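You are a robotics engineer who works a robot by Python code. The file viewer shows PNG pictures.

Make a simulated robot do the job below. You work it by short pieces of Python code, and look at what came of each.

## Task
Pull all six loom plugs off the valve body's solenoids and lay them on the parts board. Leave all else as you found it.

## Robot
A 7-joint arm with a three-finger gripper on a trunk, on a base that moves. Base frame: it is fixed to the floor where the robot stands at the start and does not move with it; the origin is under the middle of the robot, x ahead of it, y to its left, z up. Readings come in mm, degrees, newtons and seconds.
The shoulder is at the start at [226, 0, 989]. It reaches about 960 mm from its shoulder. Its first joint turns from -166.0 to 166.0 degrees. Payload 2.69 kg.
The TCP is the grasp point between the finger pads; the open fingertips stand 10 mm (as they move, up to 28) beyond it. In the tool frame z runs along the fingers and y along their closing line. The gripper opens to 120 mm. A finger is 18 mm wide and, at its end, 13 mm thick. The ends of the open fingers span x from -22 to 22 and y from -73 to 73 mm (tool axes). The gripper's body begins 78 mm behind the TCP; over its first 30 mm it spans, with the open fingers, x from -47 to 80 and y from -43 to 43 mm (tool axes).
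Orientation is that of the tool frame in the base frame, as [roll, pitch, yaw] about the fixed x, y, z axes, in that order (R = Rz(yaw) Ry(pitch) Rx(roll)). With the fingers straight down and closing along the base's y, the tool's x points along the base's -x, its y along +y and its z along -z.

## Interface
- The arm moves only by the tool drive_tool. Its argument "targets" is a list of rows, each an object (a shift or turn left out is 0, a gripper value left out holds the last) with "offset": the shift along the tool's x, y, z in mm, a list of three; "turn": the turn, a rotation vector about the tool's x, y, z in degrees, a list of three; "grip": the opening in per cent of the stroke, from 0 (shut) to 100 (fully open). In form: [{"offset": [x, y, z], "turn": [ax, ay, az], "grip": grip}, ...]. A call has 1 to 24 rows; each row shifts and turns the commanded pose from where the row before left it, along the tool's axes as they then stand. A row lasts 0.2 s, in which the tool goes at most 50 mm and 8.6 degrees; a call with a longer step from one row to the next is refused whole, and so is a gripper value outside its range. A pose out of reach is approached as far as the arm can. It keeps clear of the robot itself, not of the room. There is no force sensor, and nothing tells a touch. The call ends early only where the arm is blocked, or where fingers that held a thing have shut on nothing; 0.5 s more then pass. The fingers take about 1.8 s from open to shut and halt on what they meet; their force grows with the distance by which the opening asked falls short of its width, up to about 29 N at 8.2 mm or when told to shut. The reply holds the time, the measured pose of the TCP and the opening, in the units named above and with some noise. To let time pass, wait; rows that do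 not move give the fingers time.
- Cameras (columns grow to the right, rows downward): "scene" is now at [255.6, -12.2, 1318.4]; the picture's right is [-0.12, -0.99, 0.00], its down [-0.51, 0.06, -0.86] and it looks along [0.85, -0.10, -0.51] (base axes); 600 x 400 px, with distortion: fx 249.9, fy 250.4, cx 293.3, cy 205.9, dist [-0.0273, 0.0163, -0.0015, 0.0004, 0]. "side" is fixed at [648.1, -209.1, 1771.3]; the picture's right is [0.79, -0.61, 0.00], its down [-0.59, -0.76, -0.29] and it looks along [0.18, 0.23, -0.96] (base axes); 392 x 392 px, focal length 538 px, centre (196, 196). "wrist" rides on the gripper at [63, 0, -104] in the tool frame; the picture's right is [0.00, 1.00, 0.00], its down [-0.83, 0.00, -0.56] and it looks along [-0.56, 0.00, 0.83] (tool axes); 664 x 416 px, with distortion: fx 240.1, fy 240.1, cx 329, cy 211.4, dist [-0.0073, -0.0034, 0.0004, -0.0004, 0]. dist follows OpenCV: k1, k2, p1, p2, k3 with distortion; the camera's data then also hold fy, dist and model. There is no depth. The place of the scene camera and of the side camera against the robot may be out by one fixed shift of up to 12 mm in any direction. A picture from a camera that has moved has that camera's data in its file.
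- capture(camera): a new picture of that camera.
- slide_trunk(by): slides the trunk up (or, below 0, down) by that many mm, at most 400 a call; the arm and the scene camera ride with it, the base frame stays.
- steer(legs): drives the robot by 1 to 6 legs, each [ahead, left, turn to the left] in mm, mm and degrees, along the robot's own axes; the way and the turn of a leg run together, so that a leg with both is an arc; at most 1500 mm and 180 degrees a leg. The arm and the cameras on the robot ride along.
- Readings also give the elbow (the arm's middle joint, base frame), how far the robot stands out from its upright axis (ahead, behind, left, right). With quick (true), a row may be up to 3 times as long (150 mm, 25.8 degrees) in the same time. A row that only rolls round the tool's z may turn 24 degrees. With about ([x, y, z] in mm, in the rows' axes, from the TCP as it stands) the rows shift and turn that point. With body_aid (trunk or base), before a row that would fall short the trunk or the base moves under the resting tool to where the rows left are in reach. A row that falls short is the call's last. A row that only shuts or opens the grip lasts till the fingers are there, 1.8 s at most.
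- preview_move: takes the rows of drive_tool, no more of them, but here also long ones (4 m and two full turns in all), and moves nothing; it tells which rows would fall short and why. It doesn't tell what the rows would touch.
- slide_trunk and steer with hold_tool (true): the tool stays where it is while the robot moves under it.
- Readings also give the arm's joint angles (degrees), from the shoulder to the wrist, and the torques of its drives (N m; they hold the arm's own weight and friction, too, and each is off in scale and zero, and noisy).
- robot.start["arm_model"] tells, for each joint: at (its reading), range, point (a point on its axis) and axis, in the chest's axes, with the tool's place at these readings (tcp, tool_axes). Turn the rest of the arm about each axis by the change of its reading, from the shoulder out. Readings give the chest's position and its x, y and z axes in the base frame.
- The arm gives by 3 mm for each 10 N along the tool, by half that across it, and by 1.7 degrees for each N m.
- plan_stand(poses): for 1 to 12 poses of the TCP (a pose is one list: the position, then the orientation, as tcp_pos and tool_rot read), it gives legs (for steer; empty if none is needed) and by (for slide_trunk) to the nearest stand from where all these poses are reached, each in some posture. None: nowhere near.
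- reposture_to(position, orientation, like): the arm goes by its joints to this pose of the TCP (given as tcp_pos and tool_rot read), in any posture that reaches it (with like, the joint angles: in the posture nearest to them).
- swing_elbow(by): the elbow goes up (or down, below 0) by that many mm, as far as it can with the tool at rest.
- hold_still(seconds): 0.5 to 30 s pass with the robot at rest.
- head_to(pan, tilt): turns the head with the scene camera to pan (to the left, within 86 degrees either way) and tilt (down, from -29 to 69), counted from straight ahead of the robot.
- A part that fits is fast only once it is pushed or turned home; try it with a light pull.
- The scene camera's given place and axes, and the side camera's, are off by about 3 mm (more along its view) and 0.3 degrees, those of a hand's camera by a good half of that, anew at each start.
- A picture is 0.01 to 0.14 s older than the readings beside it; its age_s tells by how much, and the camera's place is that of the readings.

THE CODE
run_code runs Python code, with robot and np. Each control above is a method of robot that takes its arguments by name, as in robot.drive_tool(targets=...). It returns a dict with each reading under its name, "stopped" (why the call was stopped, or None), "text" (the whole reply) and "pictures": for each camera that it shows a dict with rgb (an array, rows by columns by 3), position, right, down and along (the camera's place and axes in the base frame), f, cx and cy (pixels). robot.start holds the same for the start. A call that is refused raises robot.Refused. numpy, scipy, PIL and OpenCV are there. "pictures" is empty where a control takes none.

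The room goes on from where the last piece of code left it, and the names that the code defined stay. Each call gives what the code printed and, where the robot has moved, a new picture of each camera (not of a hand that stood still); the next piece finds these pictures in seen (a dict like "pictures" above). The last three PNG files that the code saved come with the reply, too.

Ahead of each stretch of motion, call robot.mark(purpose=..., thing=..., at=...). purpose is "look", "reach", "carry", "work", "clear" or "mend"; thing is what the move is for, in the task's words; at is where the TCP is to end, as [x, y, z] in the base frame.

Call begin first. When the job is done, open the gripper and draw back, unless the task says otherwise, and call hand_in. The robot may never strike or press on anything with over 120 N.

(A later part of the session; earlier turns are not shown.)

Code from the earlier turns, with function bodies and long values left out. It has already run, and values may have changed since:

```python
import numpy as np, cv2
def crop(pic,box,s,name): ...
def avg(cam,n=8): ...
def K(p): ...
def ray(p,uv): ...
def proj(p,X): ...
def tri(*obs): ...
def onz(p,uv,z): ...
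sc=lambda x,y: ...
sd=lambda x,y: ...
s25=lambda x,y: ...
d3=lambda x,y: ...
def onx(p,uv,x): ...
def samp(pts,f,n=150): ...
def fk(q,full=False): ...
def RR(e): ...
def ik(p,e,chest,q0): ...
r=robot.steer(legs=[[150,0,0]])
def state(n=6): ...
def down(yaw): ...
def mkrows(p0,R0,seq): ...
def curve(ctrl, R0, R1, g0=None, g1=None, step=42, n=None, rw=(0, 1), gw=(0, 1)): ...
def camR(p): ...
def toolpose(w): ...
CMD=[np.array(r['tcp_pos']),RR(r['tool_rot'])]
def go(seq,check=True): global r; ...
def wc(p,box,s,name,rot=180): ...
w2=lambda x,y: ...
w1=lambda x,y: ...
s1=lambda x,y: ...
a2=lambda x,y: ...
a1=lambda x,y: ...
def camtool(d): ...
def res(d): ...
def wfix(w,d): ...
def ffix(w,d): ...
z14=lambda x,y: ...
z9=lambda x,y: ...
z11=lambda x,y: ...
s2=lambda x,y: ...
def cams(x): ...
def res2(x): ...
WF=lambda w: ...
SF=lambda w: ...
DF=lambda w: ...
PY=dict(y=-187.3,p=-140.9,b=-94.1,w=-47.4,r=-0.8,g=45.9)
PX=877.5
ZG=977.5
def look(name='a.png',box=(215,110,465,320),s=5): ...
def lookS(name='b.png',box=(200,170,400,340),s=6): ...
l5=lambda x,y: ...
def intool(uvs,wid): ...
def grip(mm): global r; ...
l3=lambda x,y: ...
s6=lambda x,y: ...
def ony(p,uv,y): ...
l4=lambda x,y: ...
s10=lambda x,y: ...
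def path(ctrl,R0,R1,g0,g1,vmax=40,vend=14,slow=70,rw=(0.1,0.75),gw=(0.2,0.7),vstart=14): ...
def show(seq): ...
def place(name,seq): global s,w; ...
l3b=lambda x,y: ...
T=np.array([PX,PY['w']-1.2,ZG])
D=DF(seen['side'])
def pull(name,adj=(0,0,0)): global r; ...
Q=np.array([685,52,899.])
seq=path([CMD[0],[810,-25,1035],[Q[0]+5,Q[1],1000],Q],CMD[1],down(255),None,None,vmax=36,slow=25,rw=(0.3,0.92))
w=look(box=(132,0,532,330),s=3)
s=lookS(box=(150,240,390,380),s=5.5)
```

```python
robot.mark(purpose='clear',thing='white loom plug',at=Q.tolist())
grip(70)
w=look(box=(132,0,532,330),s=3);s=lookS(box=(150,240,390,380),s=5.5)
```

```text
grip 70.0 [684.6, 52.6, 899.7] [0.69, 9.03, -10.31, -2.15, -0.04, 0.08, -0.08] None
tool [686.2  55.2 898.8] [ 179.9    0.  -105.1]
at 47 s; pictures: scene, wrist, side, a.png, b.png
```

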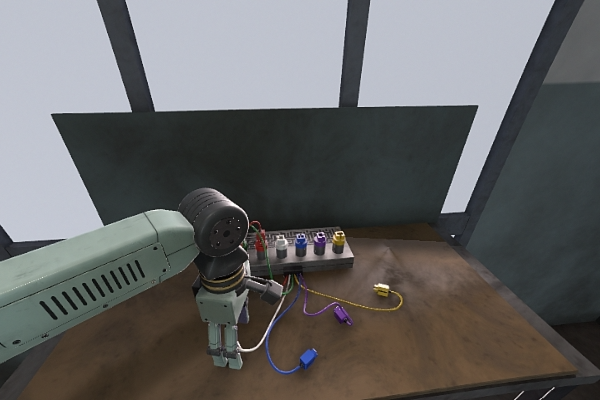

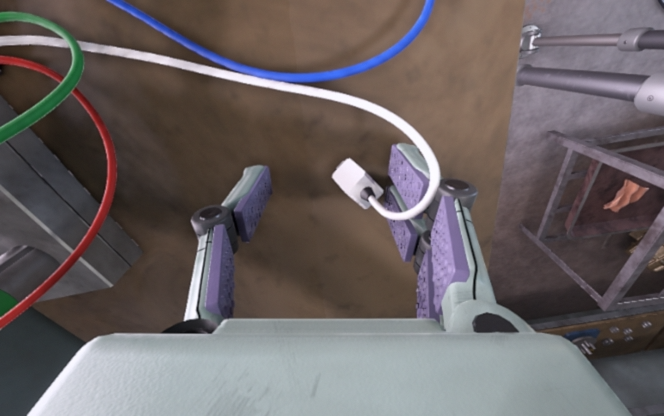

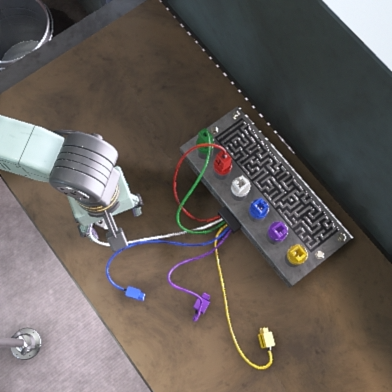

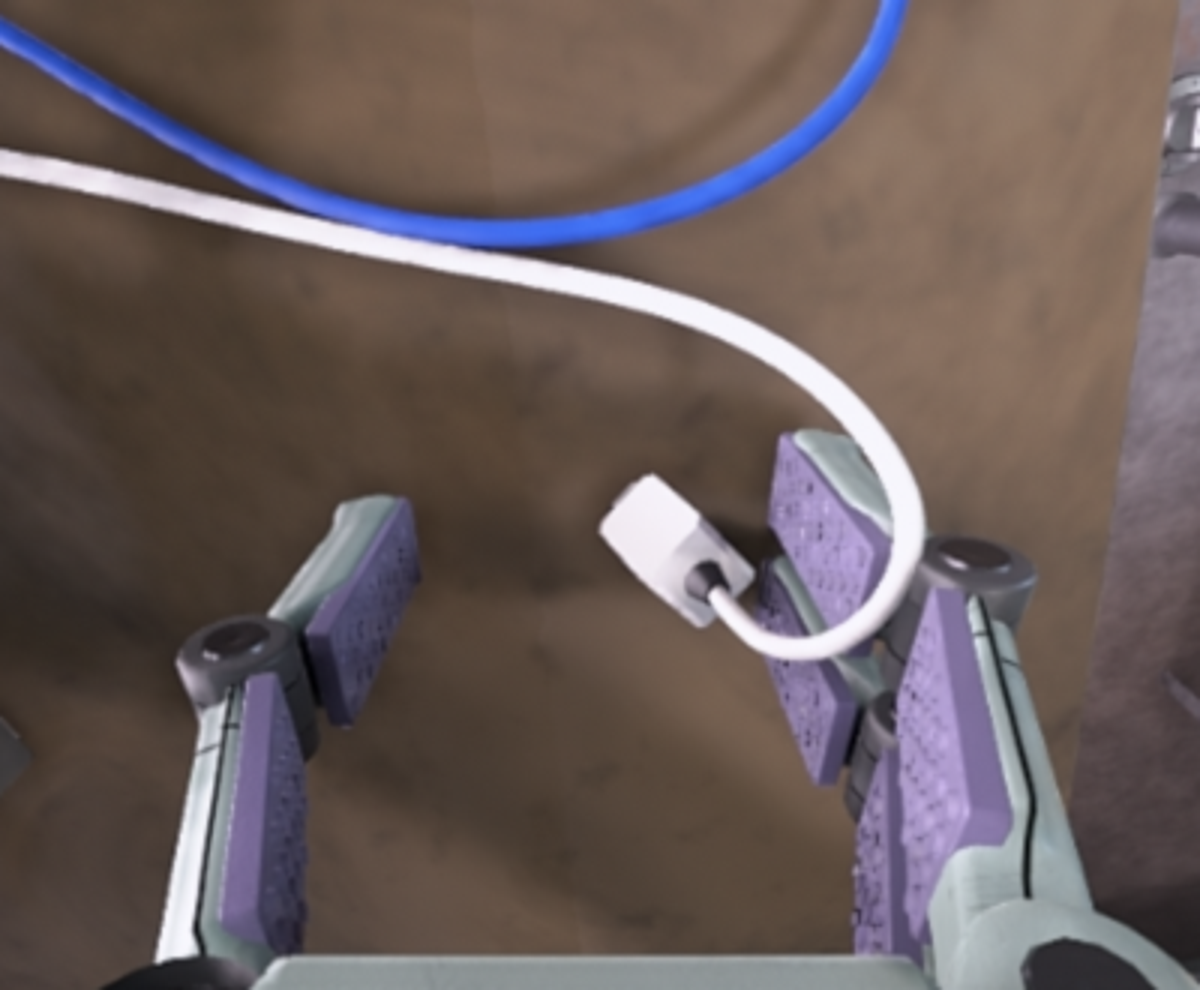

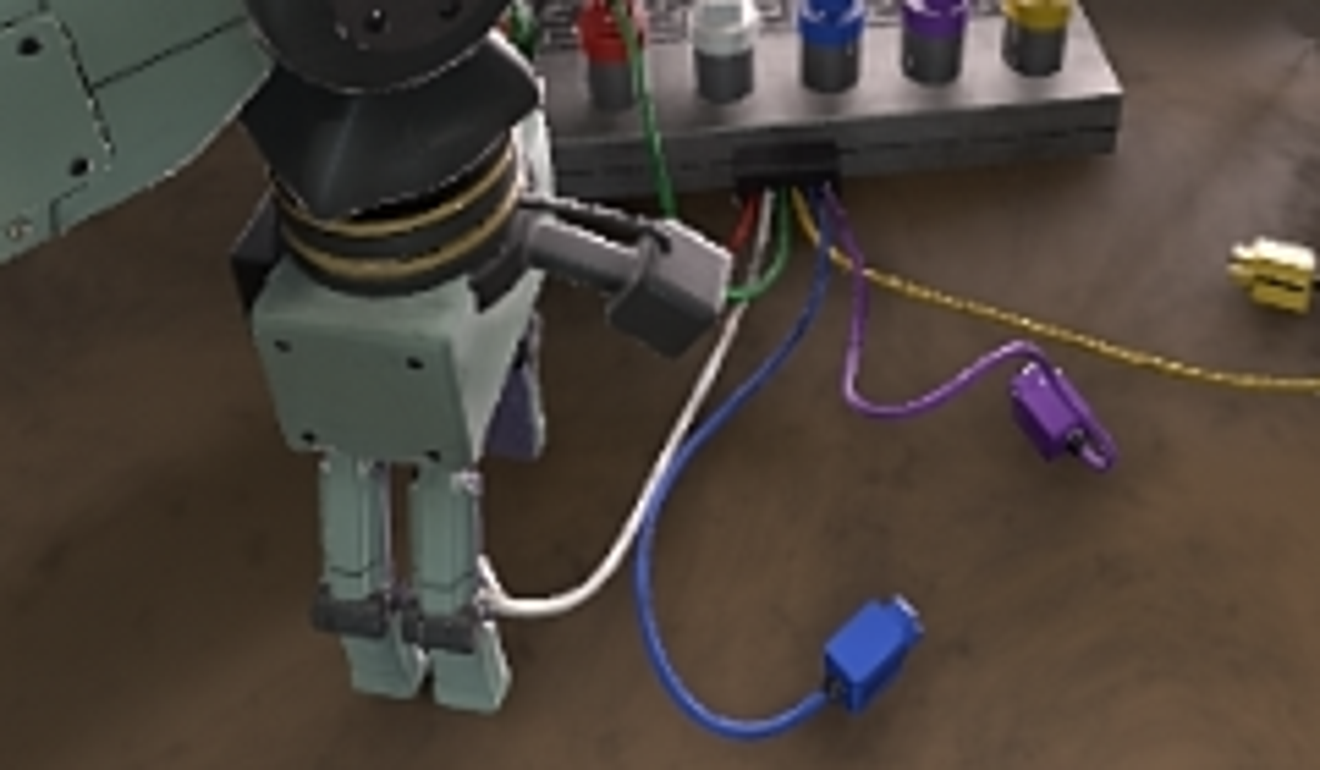

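```python
E=CMD[0]+CMD[1].apply([-42,8,-8])
robot.mark(purpose='clear',thing='white loom plug',at=E.tolist())
go(path([CMD[0],CMD[0]+CMD[1].apply([-22,9,0]),E],CMD[1],CMD[1],None,None,vmax=16))
w=look(box=(132,0,532,330),s=3);s=lookS(box=(150,260,390,400),s=5.5)
```

```text
t 48.6 cmd [688.1  94.6 907. ] tcp [688.4, 94.8, 908.4] [179.9, 0.0, -105.3] grip 70.0 q [-86.9, 105.7, 68.9, 131.4, 64.2, 94.8, 56.8] tq [1.17, 9.59, -10.24, -1.72, 0.08, 0.11, -0.11] stop None
tool [688.7  97.6 906.3] [-1.799e+02 -1.000e-01 -1.052e+02]
at 49 s; pictures: scene, wrist, side, a.png, b.png
```

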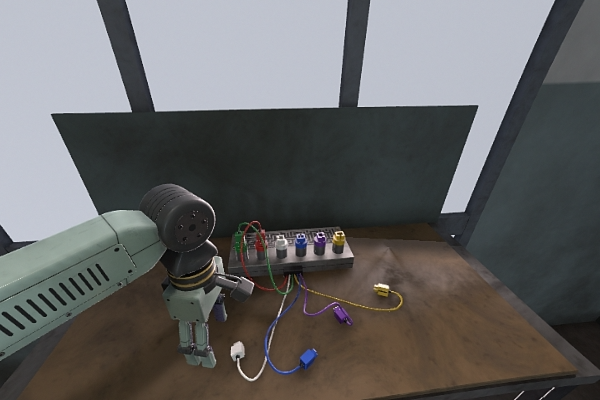

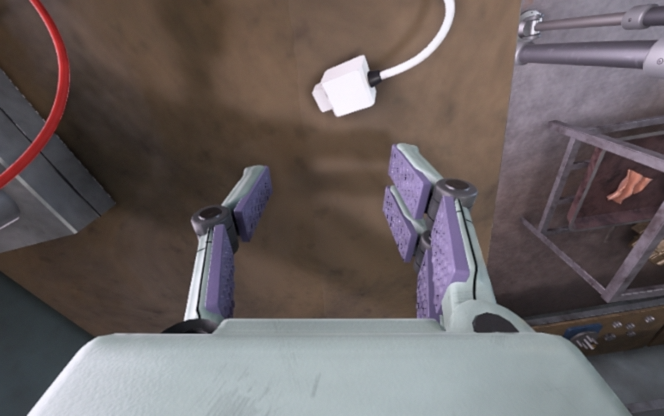

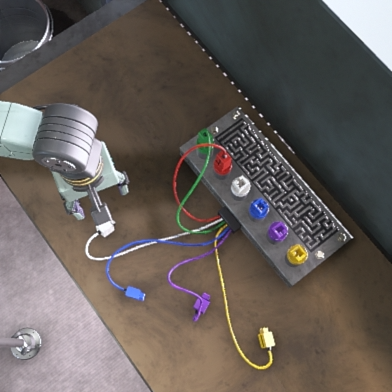

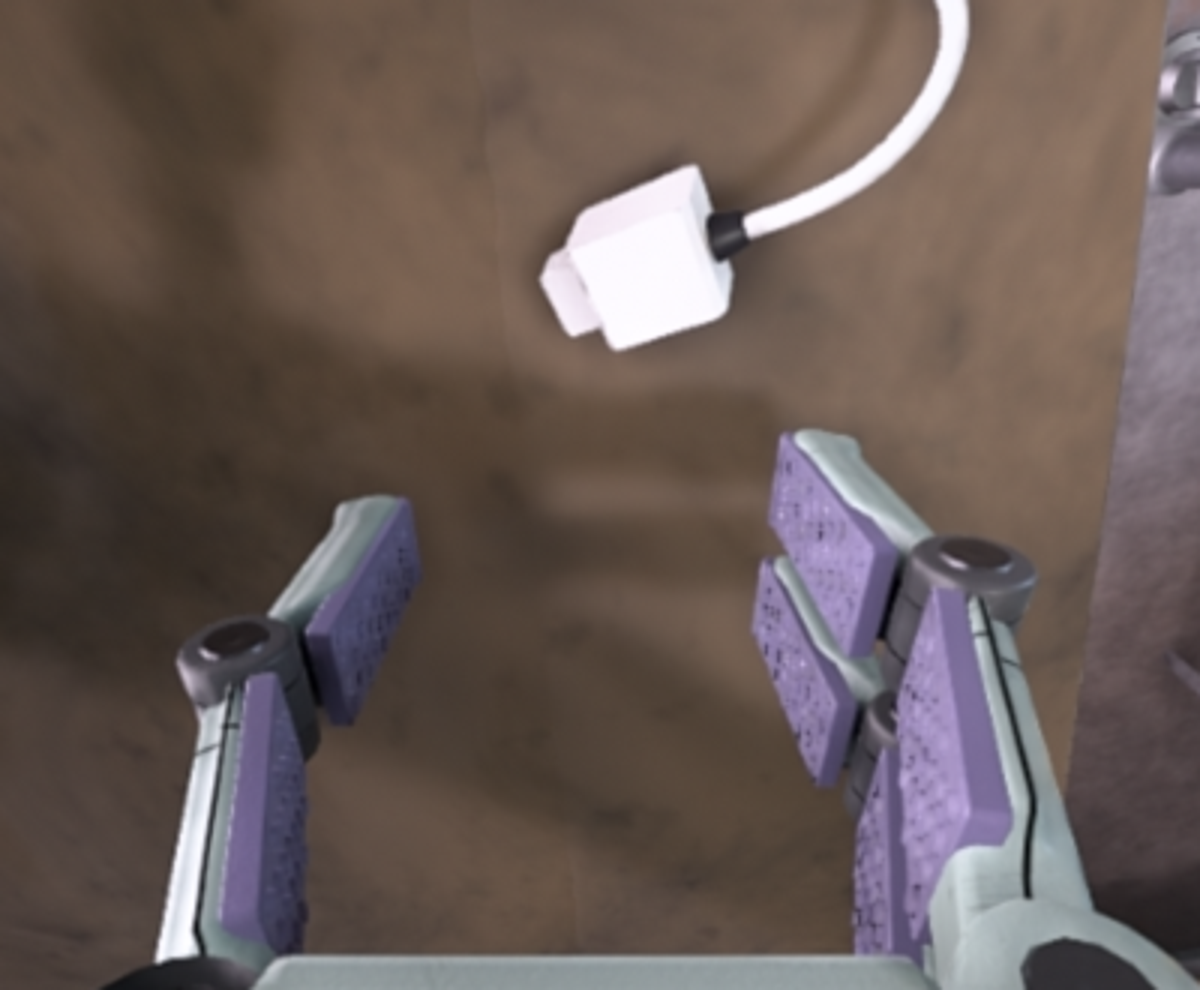

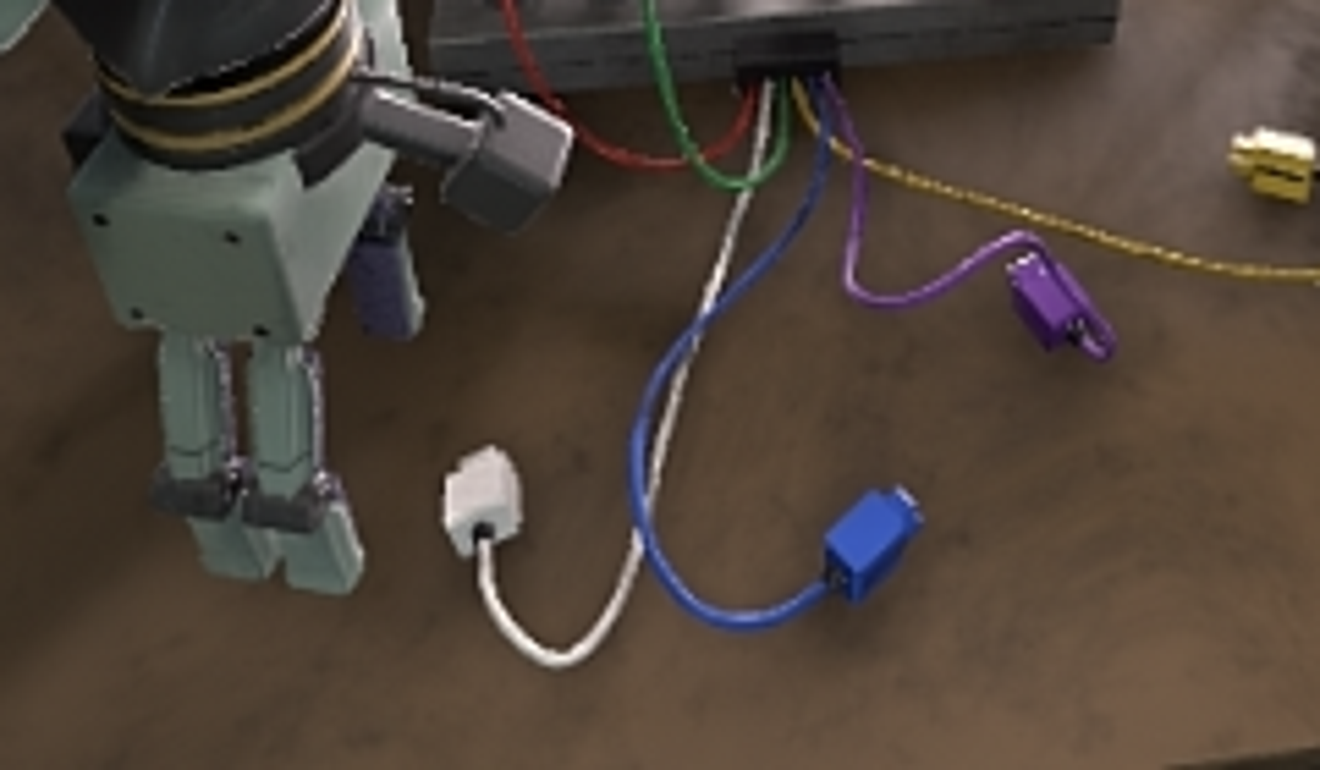

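```python
T=np.array([PX+0.3,PY['r'],ZG])
seq=path([CMD[0],CMD[0]+[8,-5,90],[790,15,1052],T+[0,-38,66],T+[0,-36,10],T],CMD[1],down(270),70,29,rw=(0.15,0.6),gw=(0.1,0.6),vend=17,slow=60)
show(seq)
robot.mark(purpose='reach',thing='red loom plug',at=T.tolist())
go(seq)
w=look();s=lookS(box=(190,170,370,310),s=7)
```

```text
[690.  93. 924.] 255 70 | [695.  90. 949.] 255 69 | [706.  81. 983.] 257 61 | [ 726.   66. 1011.] 260 53 | [ 752.   45. 1029.] 264 45 | [ 781.   24. 1042.] 267 37 | [ 812.    2. 1048.] 270 29 | [ 842.  -17. 1047.] 270 29 | [ 865.  -31. 1039.] 270 29 | [ 877.  -37. 1024.] 270 29 | [ 878.  -37. 1008.] 270 29 | [878. -30. 994.] 270 29 | [878. -17. 984.] 270 29 | [878.  -7. 979.] 270 29 | [878.  -1. 978.] 270 29 | 15
t 52.0 cmd [ 8.778e+02 -8.000e-01  9.775e+02] tcp [875.9, 0.9, 979.1] [-179.9, -0.2, -90.0] grip 28.5 q [-51.0, 113.3, 78.1, 92.7, 65.7, 99.7, 43.7] tq [0.72, 13.15, -12.42, -1.47, 0.01, 0.05, -0.11] stop None
tool [876.6   3.5 978. ] [-179.8   -0.2  -89.9]
at 52 s; pictures: scene, wrist, side, a.png, b.png
```

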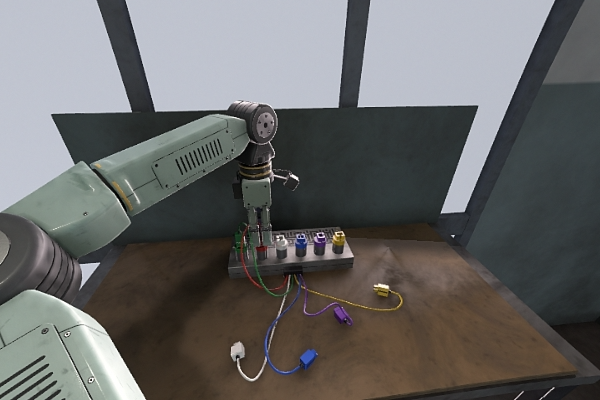

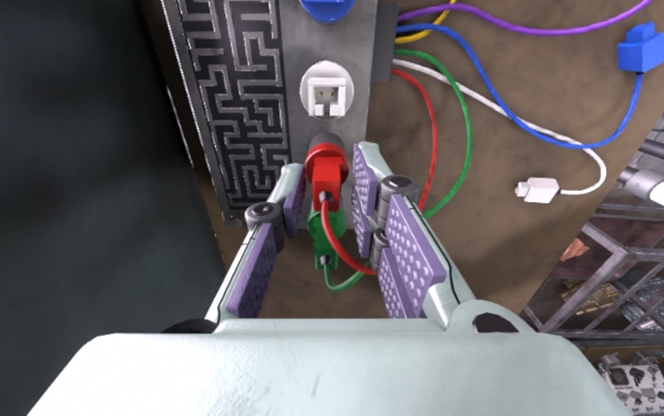

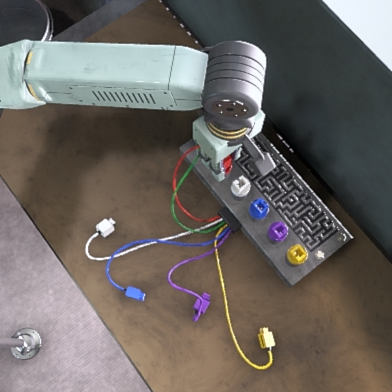

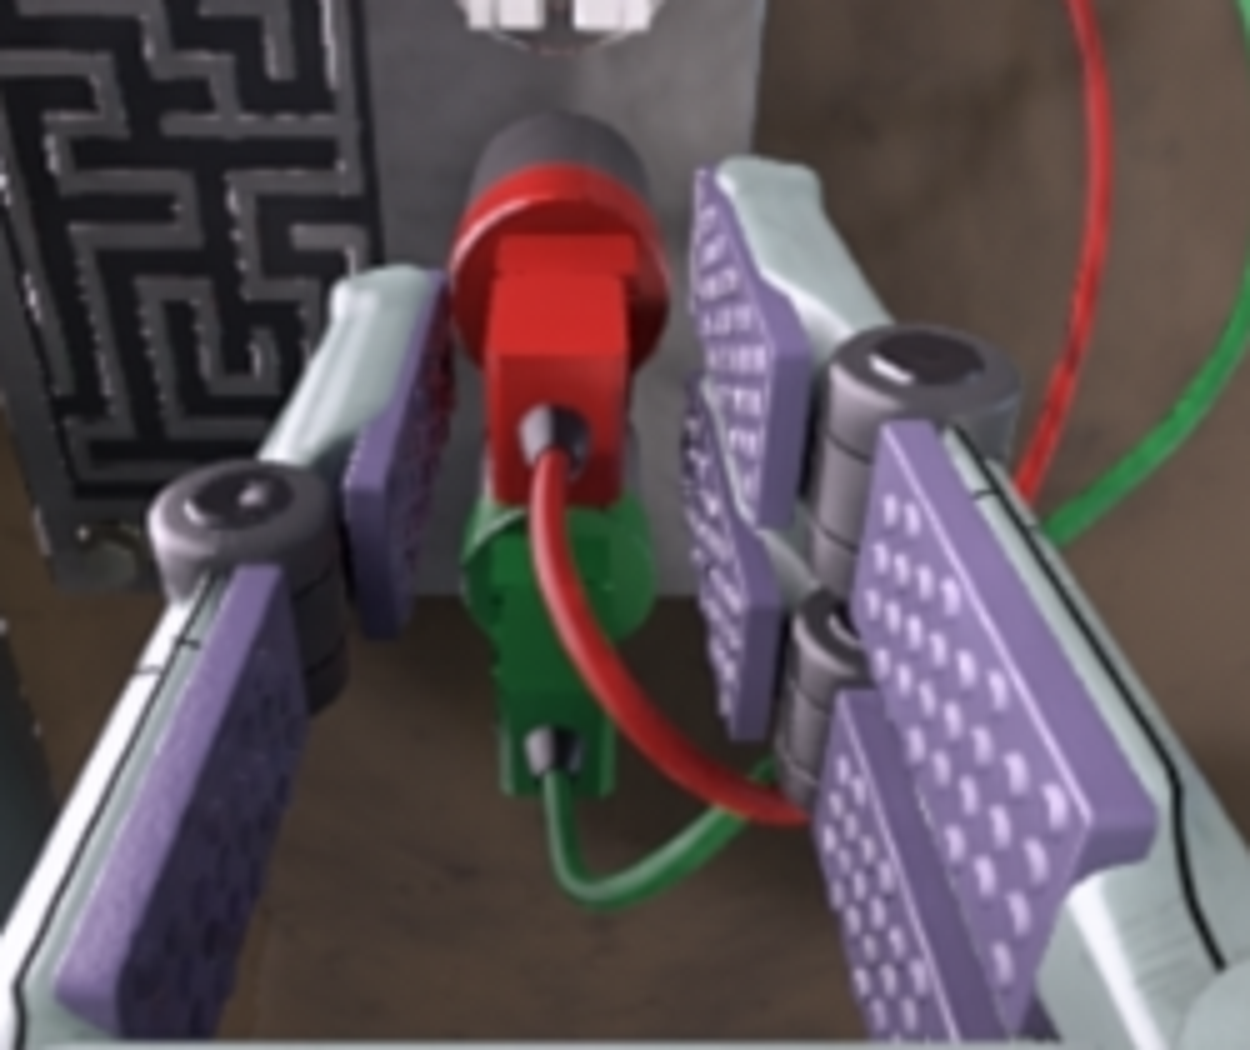

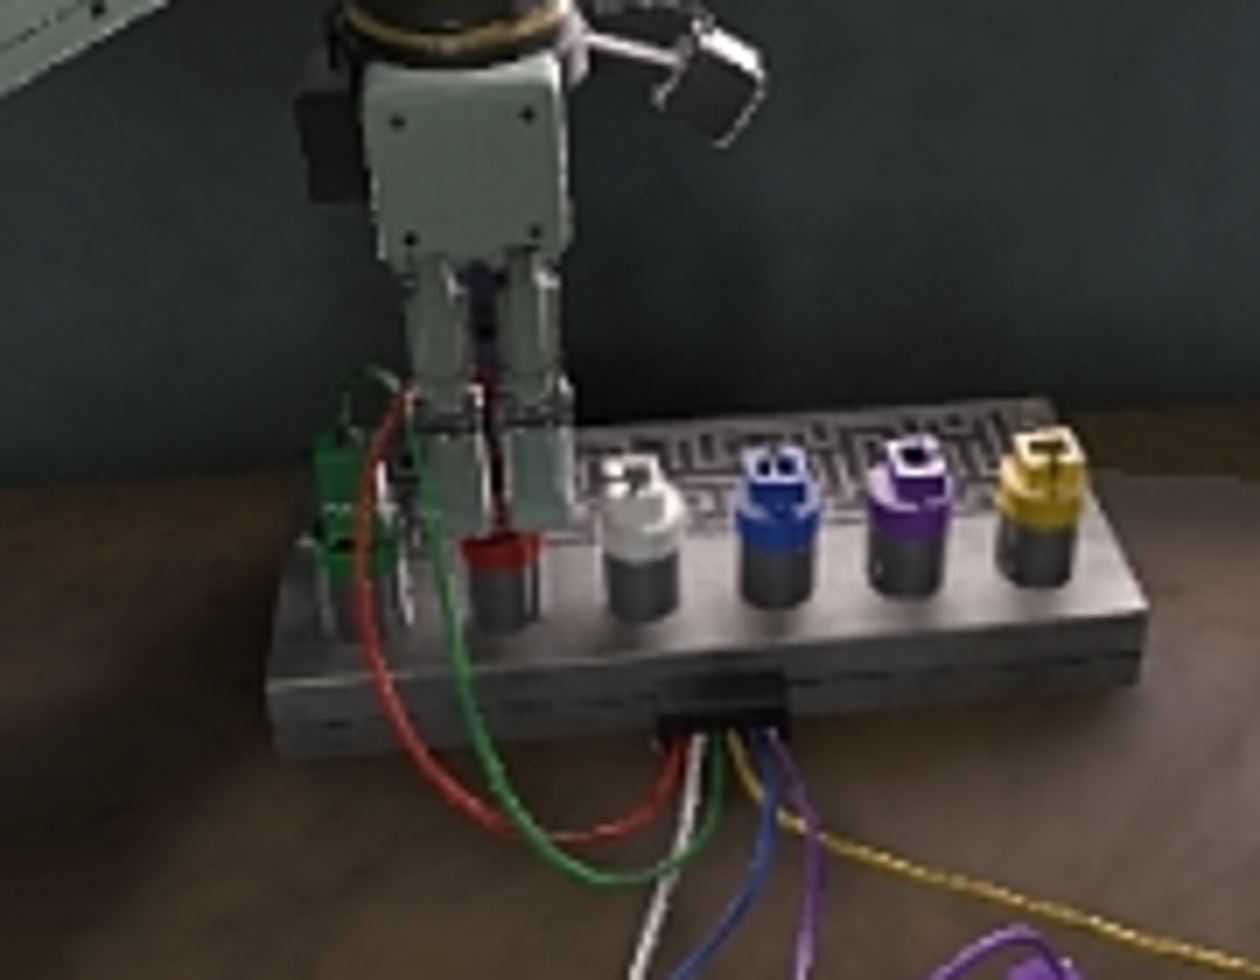

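```python
def pull(name,adj=(0,0,0),hs=(3,7,13,20,28)):
    global r
    T=CMD[0]+np.array(adj)
    robot.mark(purpose='work',thing=name+' loom plug',at=(T+[0,0,hs[-1]]).tolist())
    if np.any(adj):
        r=robot.drive_tool(targets=mkrows(CMD[0],CMD[1],[(T,CMD[1],24)])+[{'grip':0}]);CMD[0]=T;print(r['grip_width'],r['stopped'])
    else: grip(0)
    assert 12<r['grip_width']<17
    go([(T+[0,0,h],CMD[1],None) for h in hs])
pull('red',(1.2,-0.5,0),(3,7,13,22,34,46,54))
w=look();s=lookS(box=(190,170,370,310),s=7)
```

```text
15.1 None
t 54.8 cmd [ 879.    -1.3 1031.5] tcp [877.4, -1.9, 1030.6] [-179.9, -0.2, -90.0] grip 15.1 q [-49.1, 117.0, 75.4, 86.3, 63.0, 104.5, 45.7] tq [0.85, 12.79, -11.29, -1.73, 0.06, 0.03, -0.11] stop None
tool [ 878.7    1.1 1030.9] [-179.9   -0.2  -89.9]
at 55 s; pictures: scene, wrist, side, a.png, b.png
```

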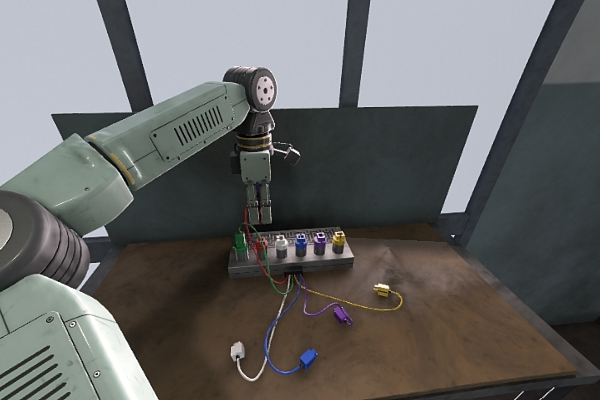

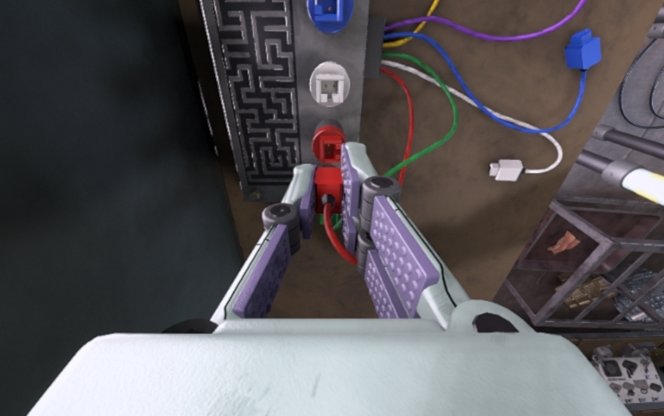

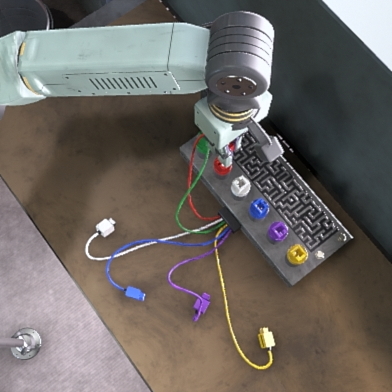

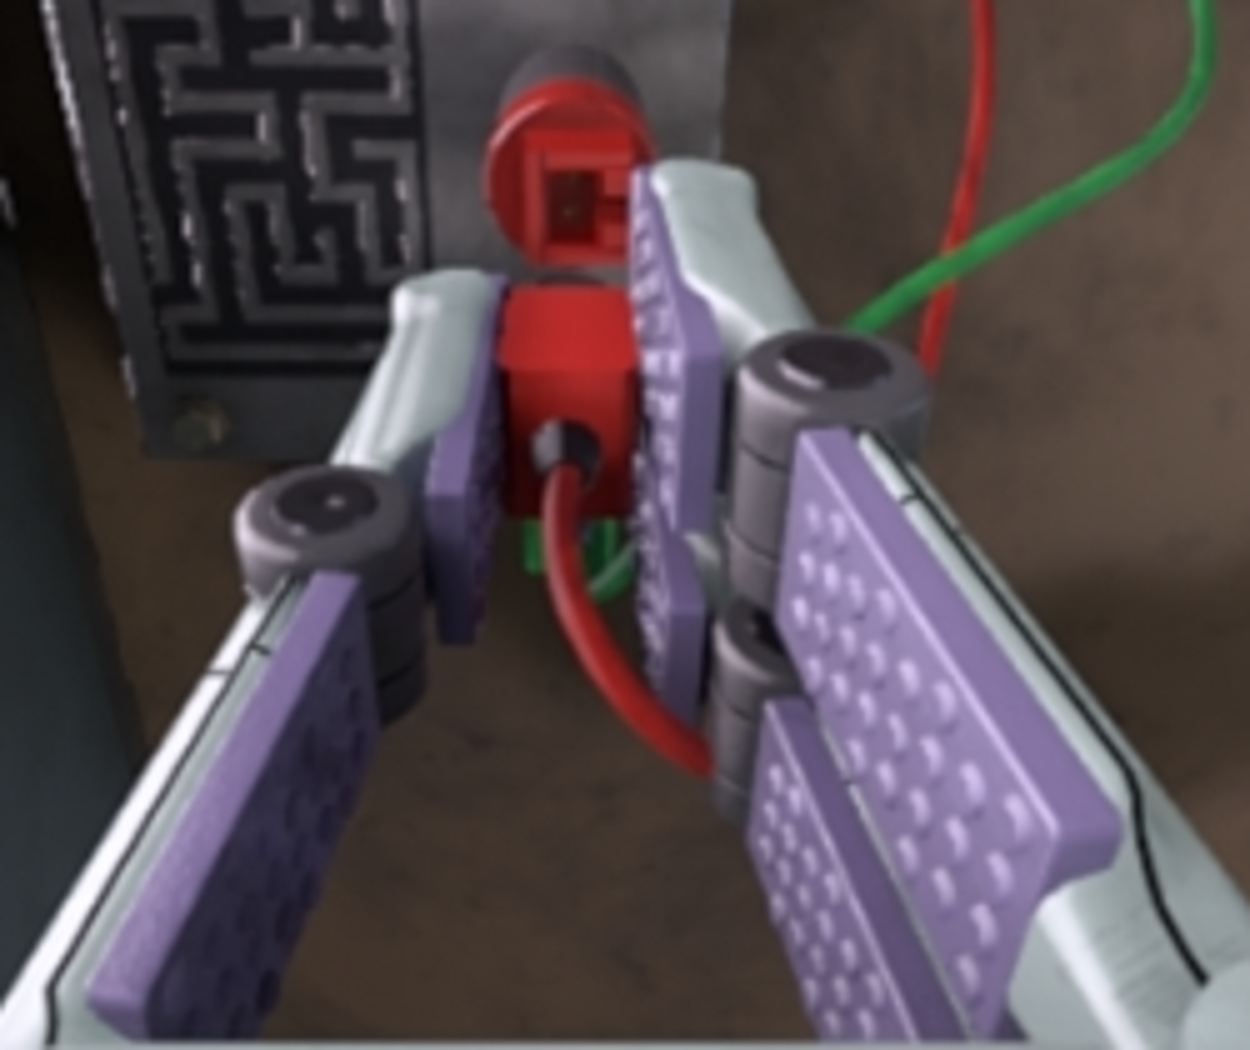

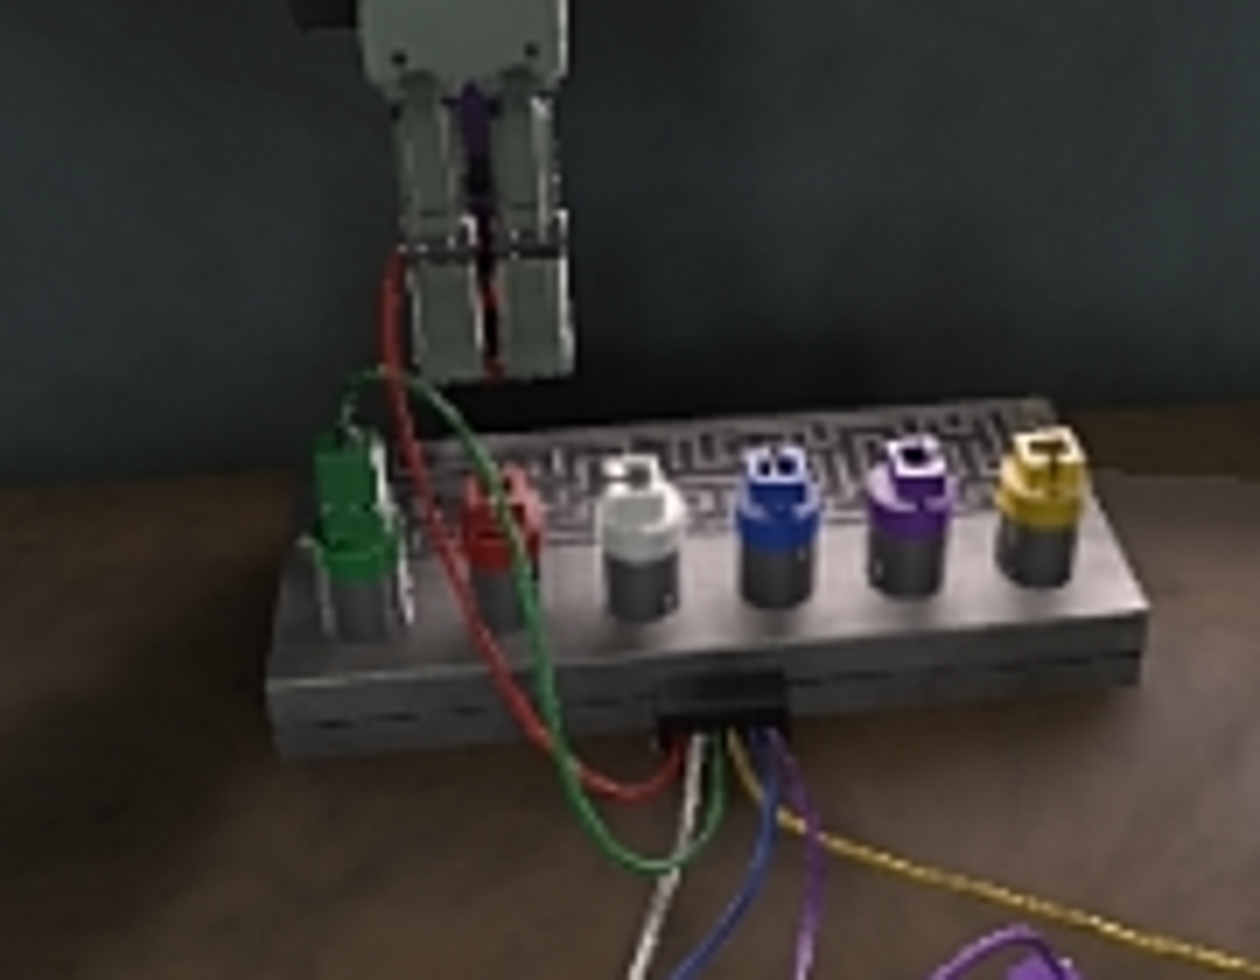

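```python
Q=np.array([797,124,899.])
seq=path([CMD[0],[818,2,1042],[795,85,1005],[Q[0],Q[1],950],Q],CMD[1],down(280),None,None,vmax=34,slow=25,rw=(0.3,0.9));show(seq)
place('red',seq)
s=lookS(box=(130,220,370,380),s=5.5)
```

```text
[8.620e+02 1.000e+00 1.034e+03] 270 None | [ 836.    9. 1035.] 270 None | [ 812.   30. 1029.] 270 None | [ 802.   59. 1016.] 272 None | [797.  87. 997.] 275 None | [796. 108. 973.] 277 None | [797. 118. 950.] 278 None | [797. 122. 931.] 280 None | [797. 123. 917.] 280 None | [797. 124. 906.] 280 None | [797. 124. 899.] 280 None | 11
t 57.3 cmd [797. 124. 899.] tcp [797.5, 126.0, 898.9] [-179.9, 0.3, -80.1] grip 15.1 q [-75.0, 105.5, 78.0, 111.7, 71.3, 95.1, 41.0] tq [0.24, 11.62, -12.73, -1.07, 0.05, 0.02, -0.08] stop None
tool [798.5 127.6 898.9] [-179.9    0.2  -80.1]
grip 54.6 [797.5, 126.1, 898.9] [0.75, 11.81, -12.47, -1.04, 0.01, 0.05, -0.1] None
tool [798.5 127.6 899. ] [-179.9    0.2  -80.1]
at 59 s; pictures: scene, wrist, side, c.png, a.png, b.png
```

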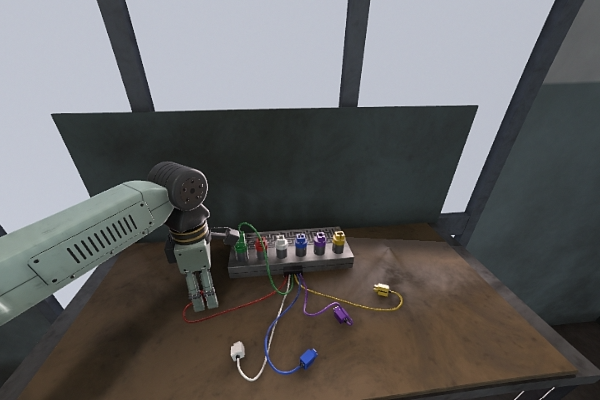

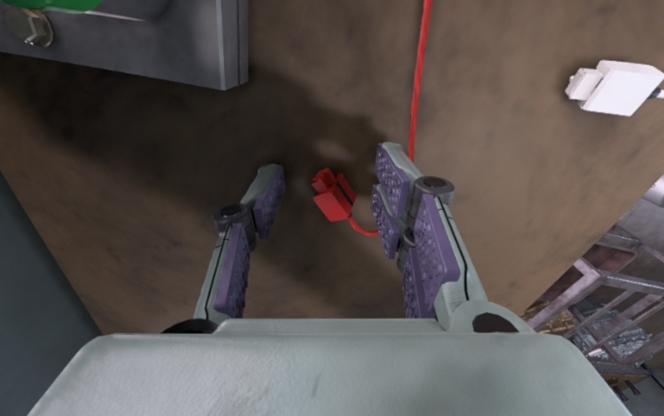

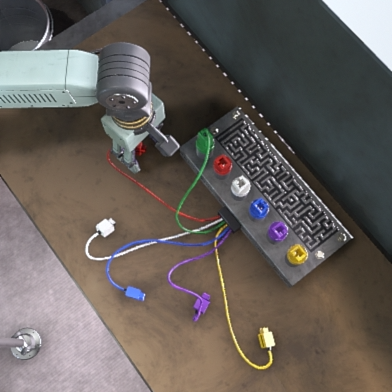

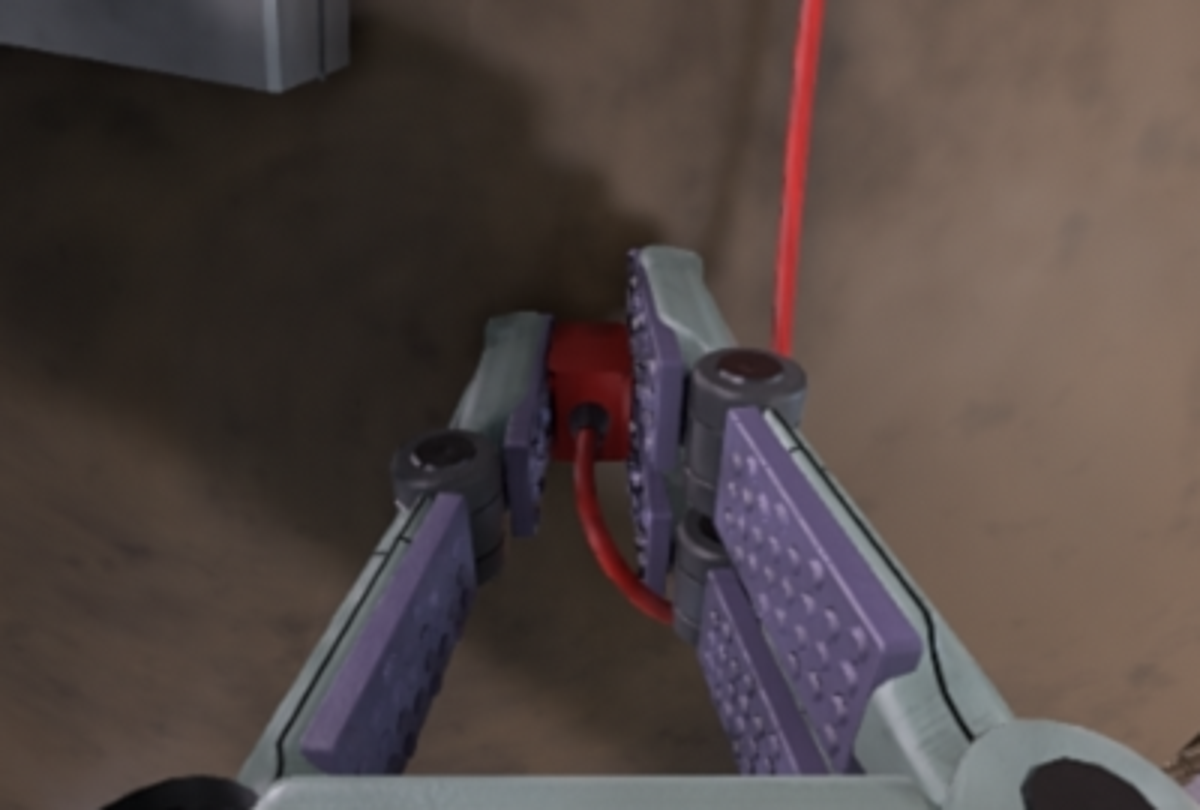

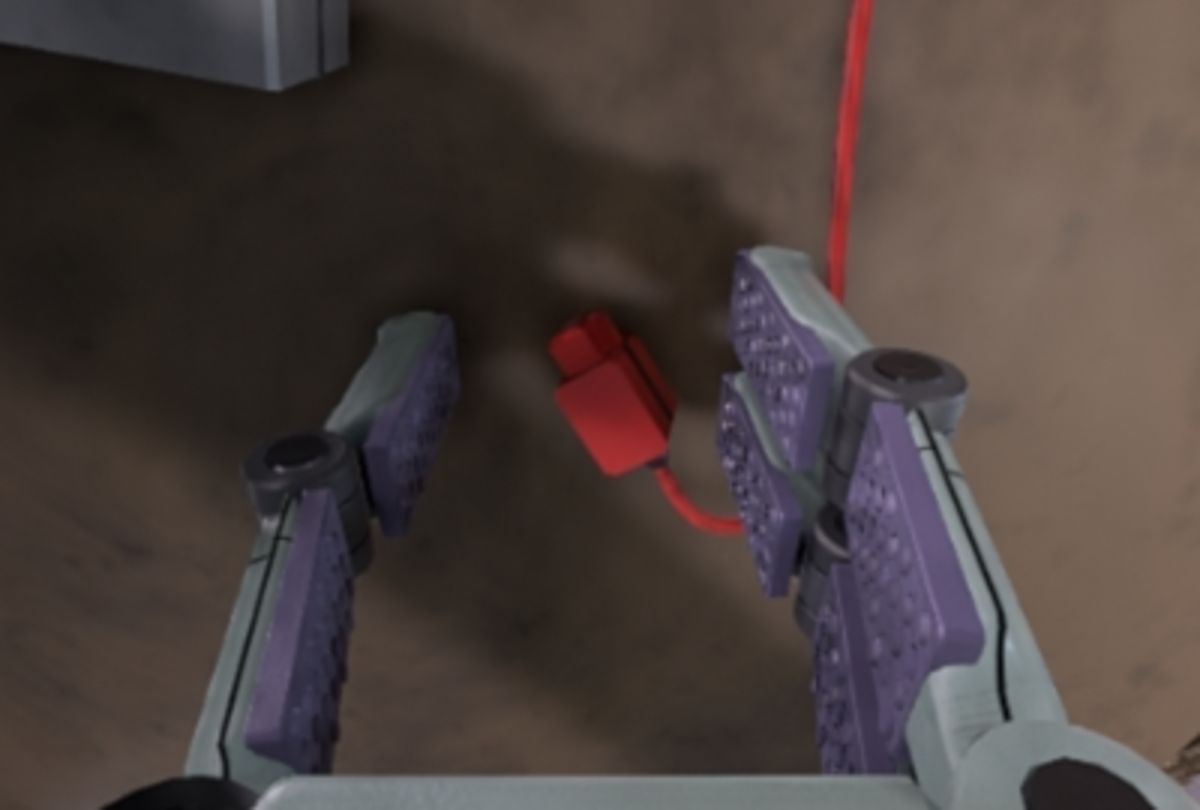

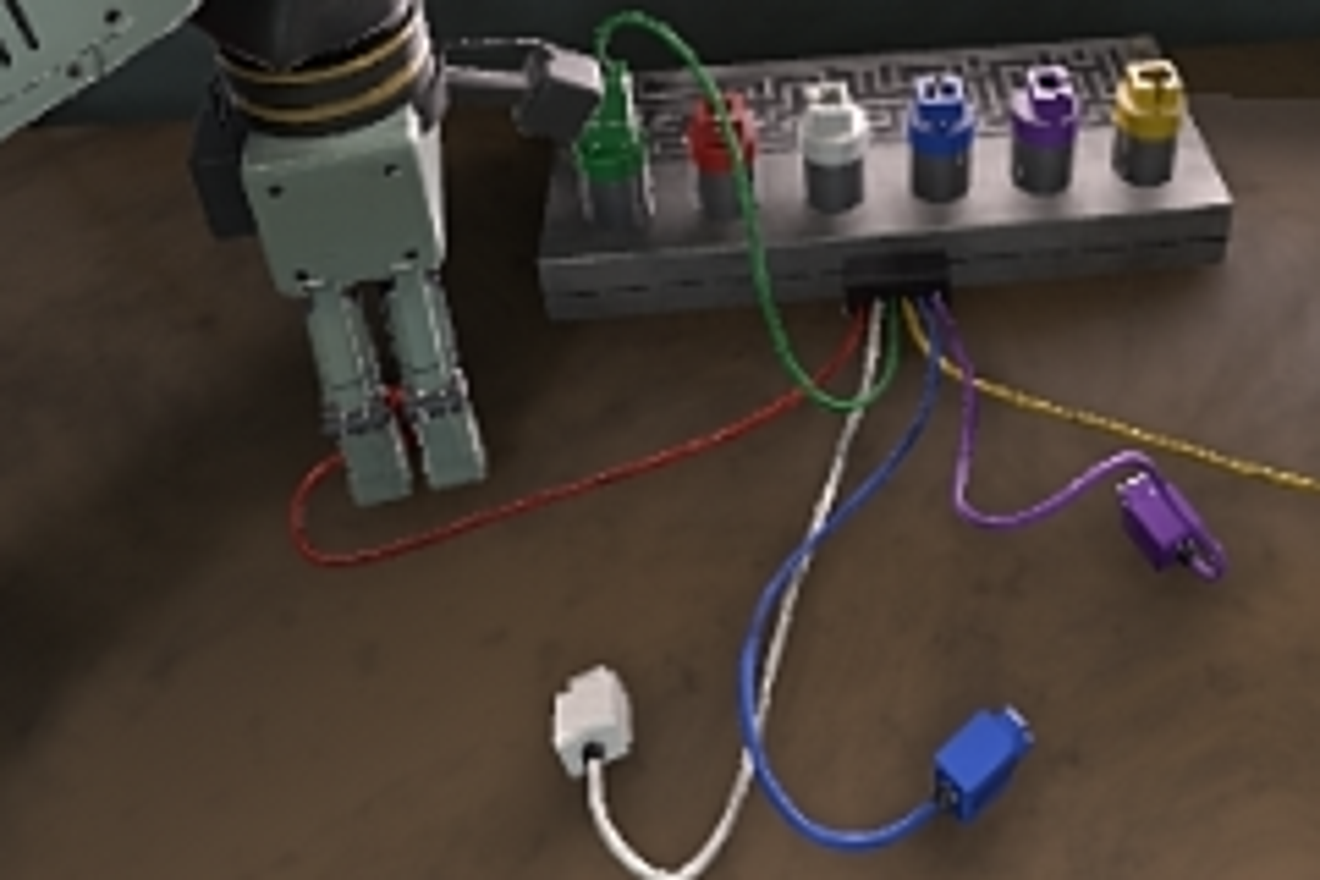

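```python
D=DF(seen['side'])
for n,uv in [('white',(105,228)),('wloop',(88,245)),('red loop',(108,160)),('red',(140,185)),('red',(175,212)),('blue',(150,240))]: print(n,onz(D,uv,872))
T=np.array([PX+0.8,PY['g']-0.5,ZG])
seq=path([CMD[0],CMD[0]+[2,0,75],T+[0,58,14],T+[0,25,2],T],CMD[1],down(270),55,33,rw=(0.15,0.6),gw=(0.1,0.6),vend=17,slow=40)
show(seq)
robot.mark(purpose='reach',thing='green loom plug',at=T.tolist())
go(seq)
w=look()
```

```text
white [665.4  46.7 872. ]
wloop [626.1  40.1 872. ]
red loop [739.7 144.2 872. ]
red [757.1  72.5 872. ]
red [775.9  -3.2 872. ]
blue [713.4 -16.4 872. ]
[798. 124. 917.] 280 55 | [803. 123. 944.] 278 49 | [823. 118. 976.] 274 41 | [853. 109. 986.] 270 33 | [874.  97. 988.] 270 33 | [878.  81. 983.] 270 33 | [878.  64. 980.] 270 33 | [878.  52. 978.] 270 33 | [878.  45. 978.] 270 33 | 9
t 61.4 cmd [878.3  45.4 977.5] tcp [877.1, 46.8, 978.8] [-179.9, 0.1, -90.4] grip 33.3 q [-55.2, 111.5, 76.8, 91.9, 67.7, 101.6, 48.9] tq [1.05, 13.37, -11.98, -1.63, 0.07, 0.11, -0.11] stop None
tool [879.2  47.8 978.3] [-1.798e+02 -1.000e-01 -9.030e+01]
at 61 s; pictures: scene, wrist, side, a.png
```

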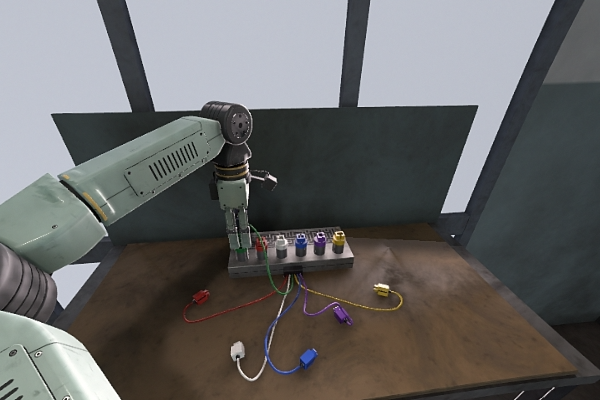

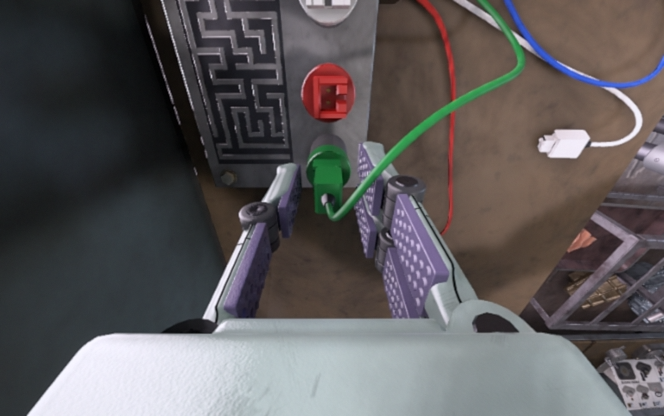

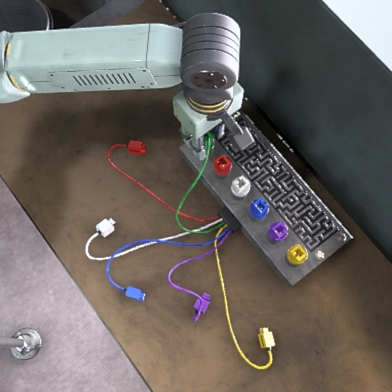

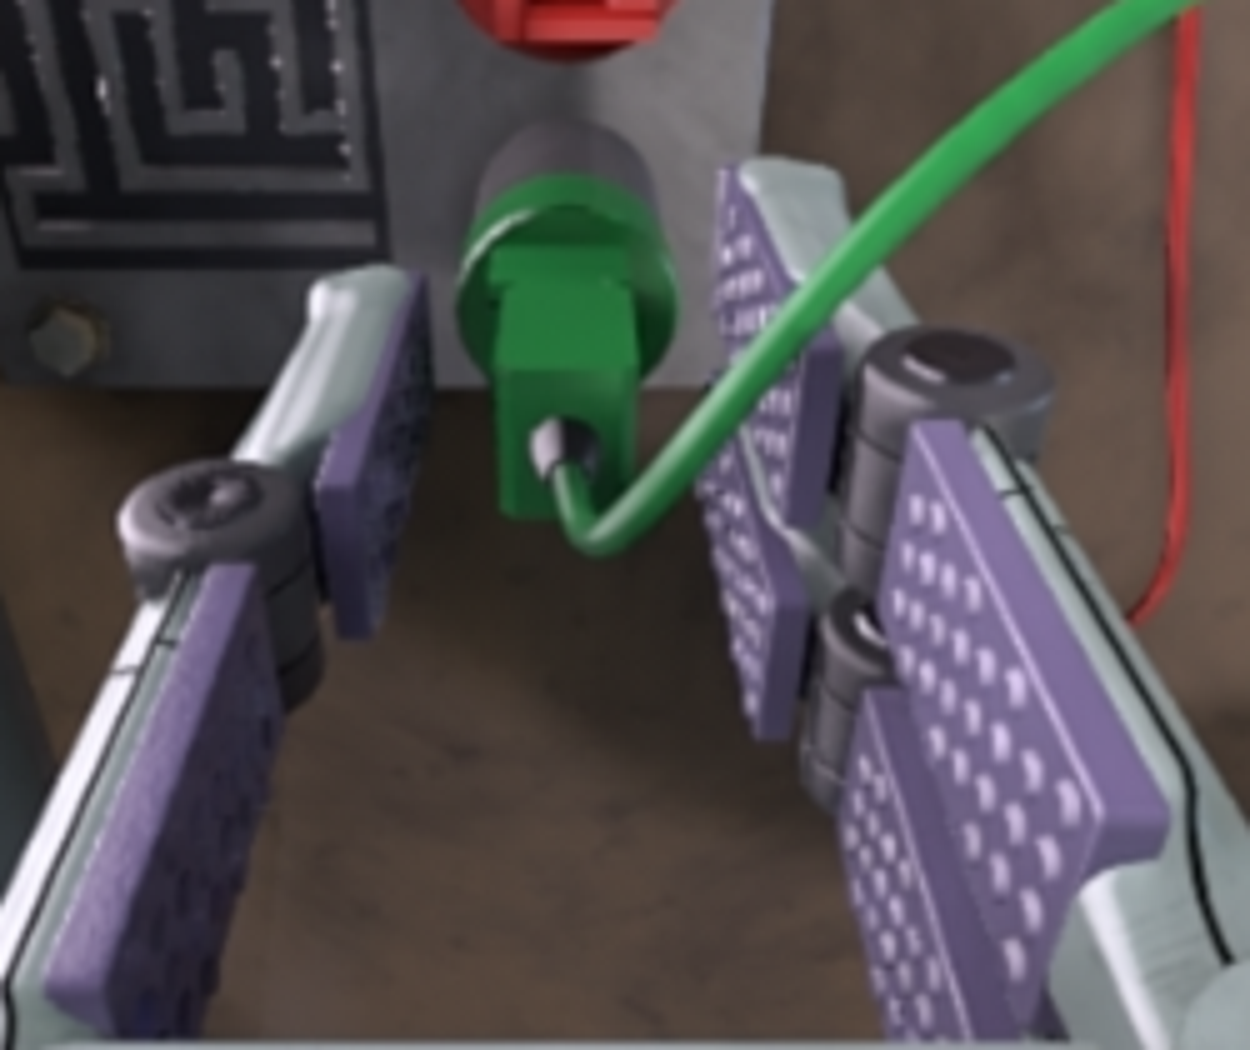

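```python
pull('green',(0,2,0))
w=look()
Q=np.array([712,105,899.])
seq=path([CMD[0],[810,65,1010],[Q[0],Q[1],965],Q],CMD[1],down(215),None,None,vmax=34,slow=25,rw=(0.1,0.88));show(seq)
print(robot.preview_move(targets=mkrows(CMD[0],CMD[1],seq))['text'])
```

```text
15.3 None
t 63.6 cmd [ 878.3   47.4 1005.5] tcp [877.9, 47.6, 1006.4] [-179.9, 0.1, -90.4] grip 15.3 q [-54.6, 113.5, 75.2, 88.7, 66.2, 104.1, 50.2] tq [1.37, 13.53, -11.91, -1.53, -0.01, 0.13, -0.08] stop None
tool [ 879.2   51.  1006.5] [-180.    -0.   -90.2]
[ 863.   51. 1006.] 270 None | [ 840.   58. 1006.] 265 None | [ 815.   65. 1003.] 257 None | [791.  73. 998.] 250 None | [768.  82. 991.] 242 None | [747.  91. 979.] 234 None | [729.  98. 962.] 227 None | [719. 102. 944.] 220 None | [715. 104. 928.] 215 None | [713. 105. 915.] 215 None | [712. 105. 905.] 215 None | [712. 105. 899.] 215 None | 12
every row is in reach
at 64 s; pictures: scene, wrist, side, a.png
```

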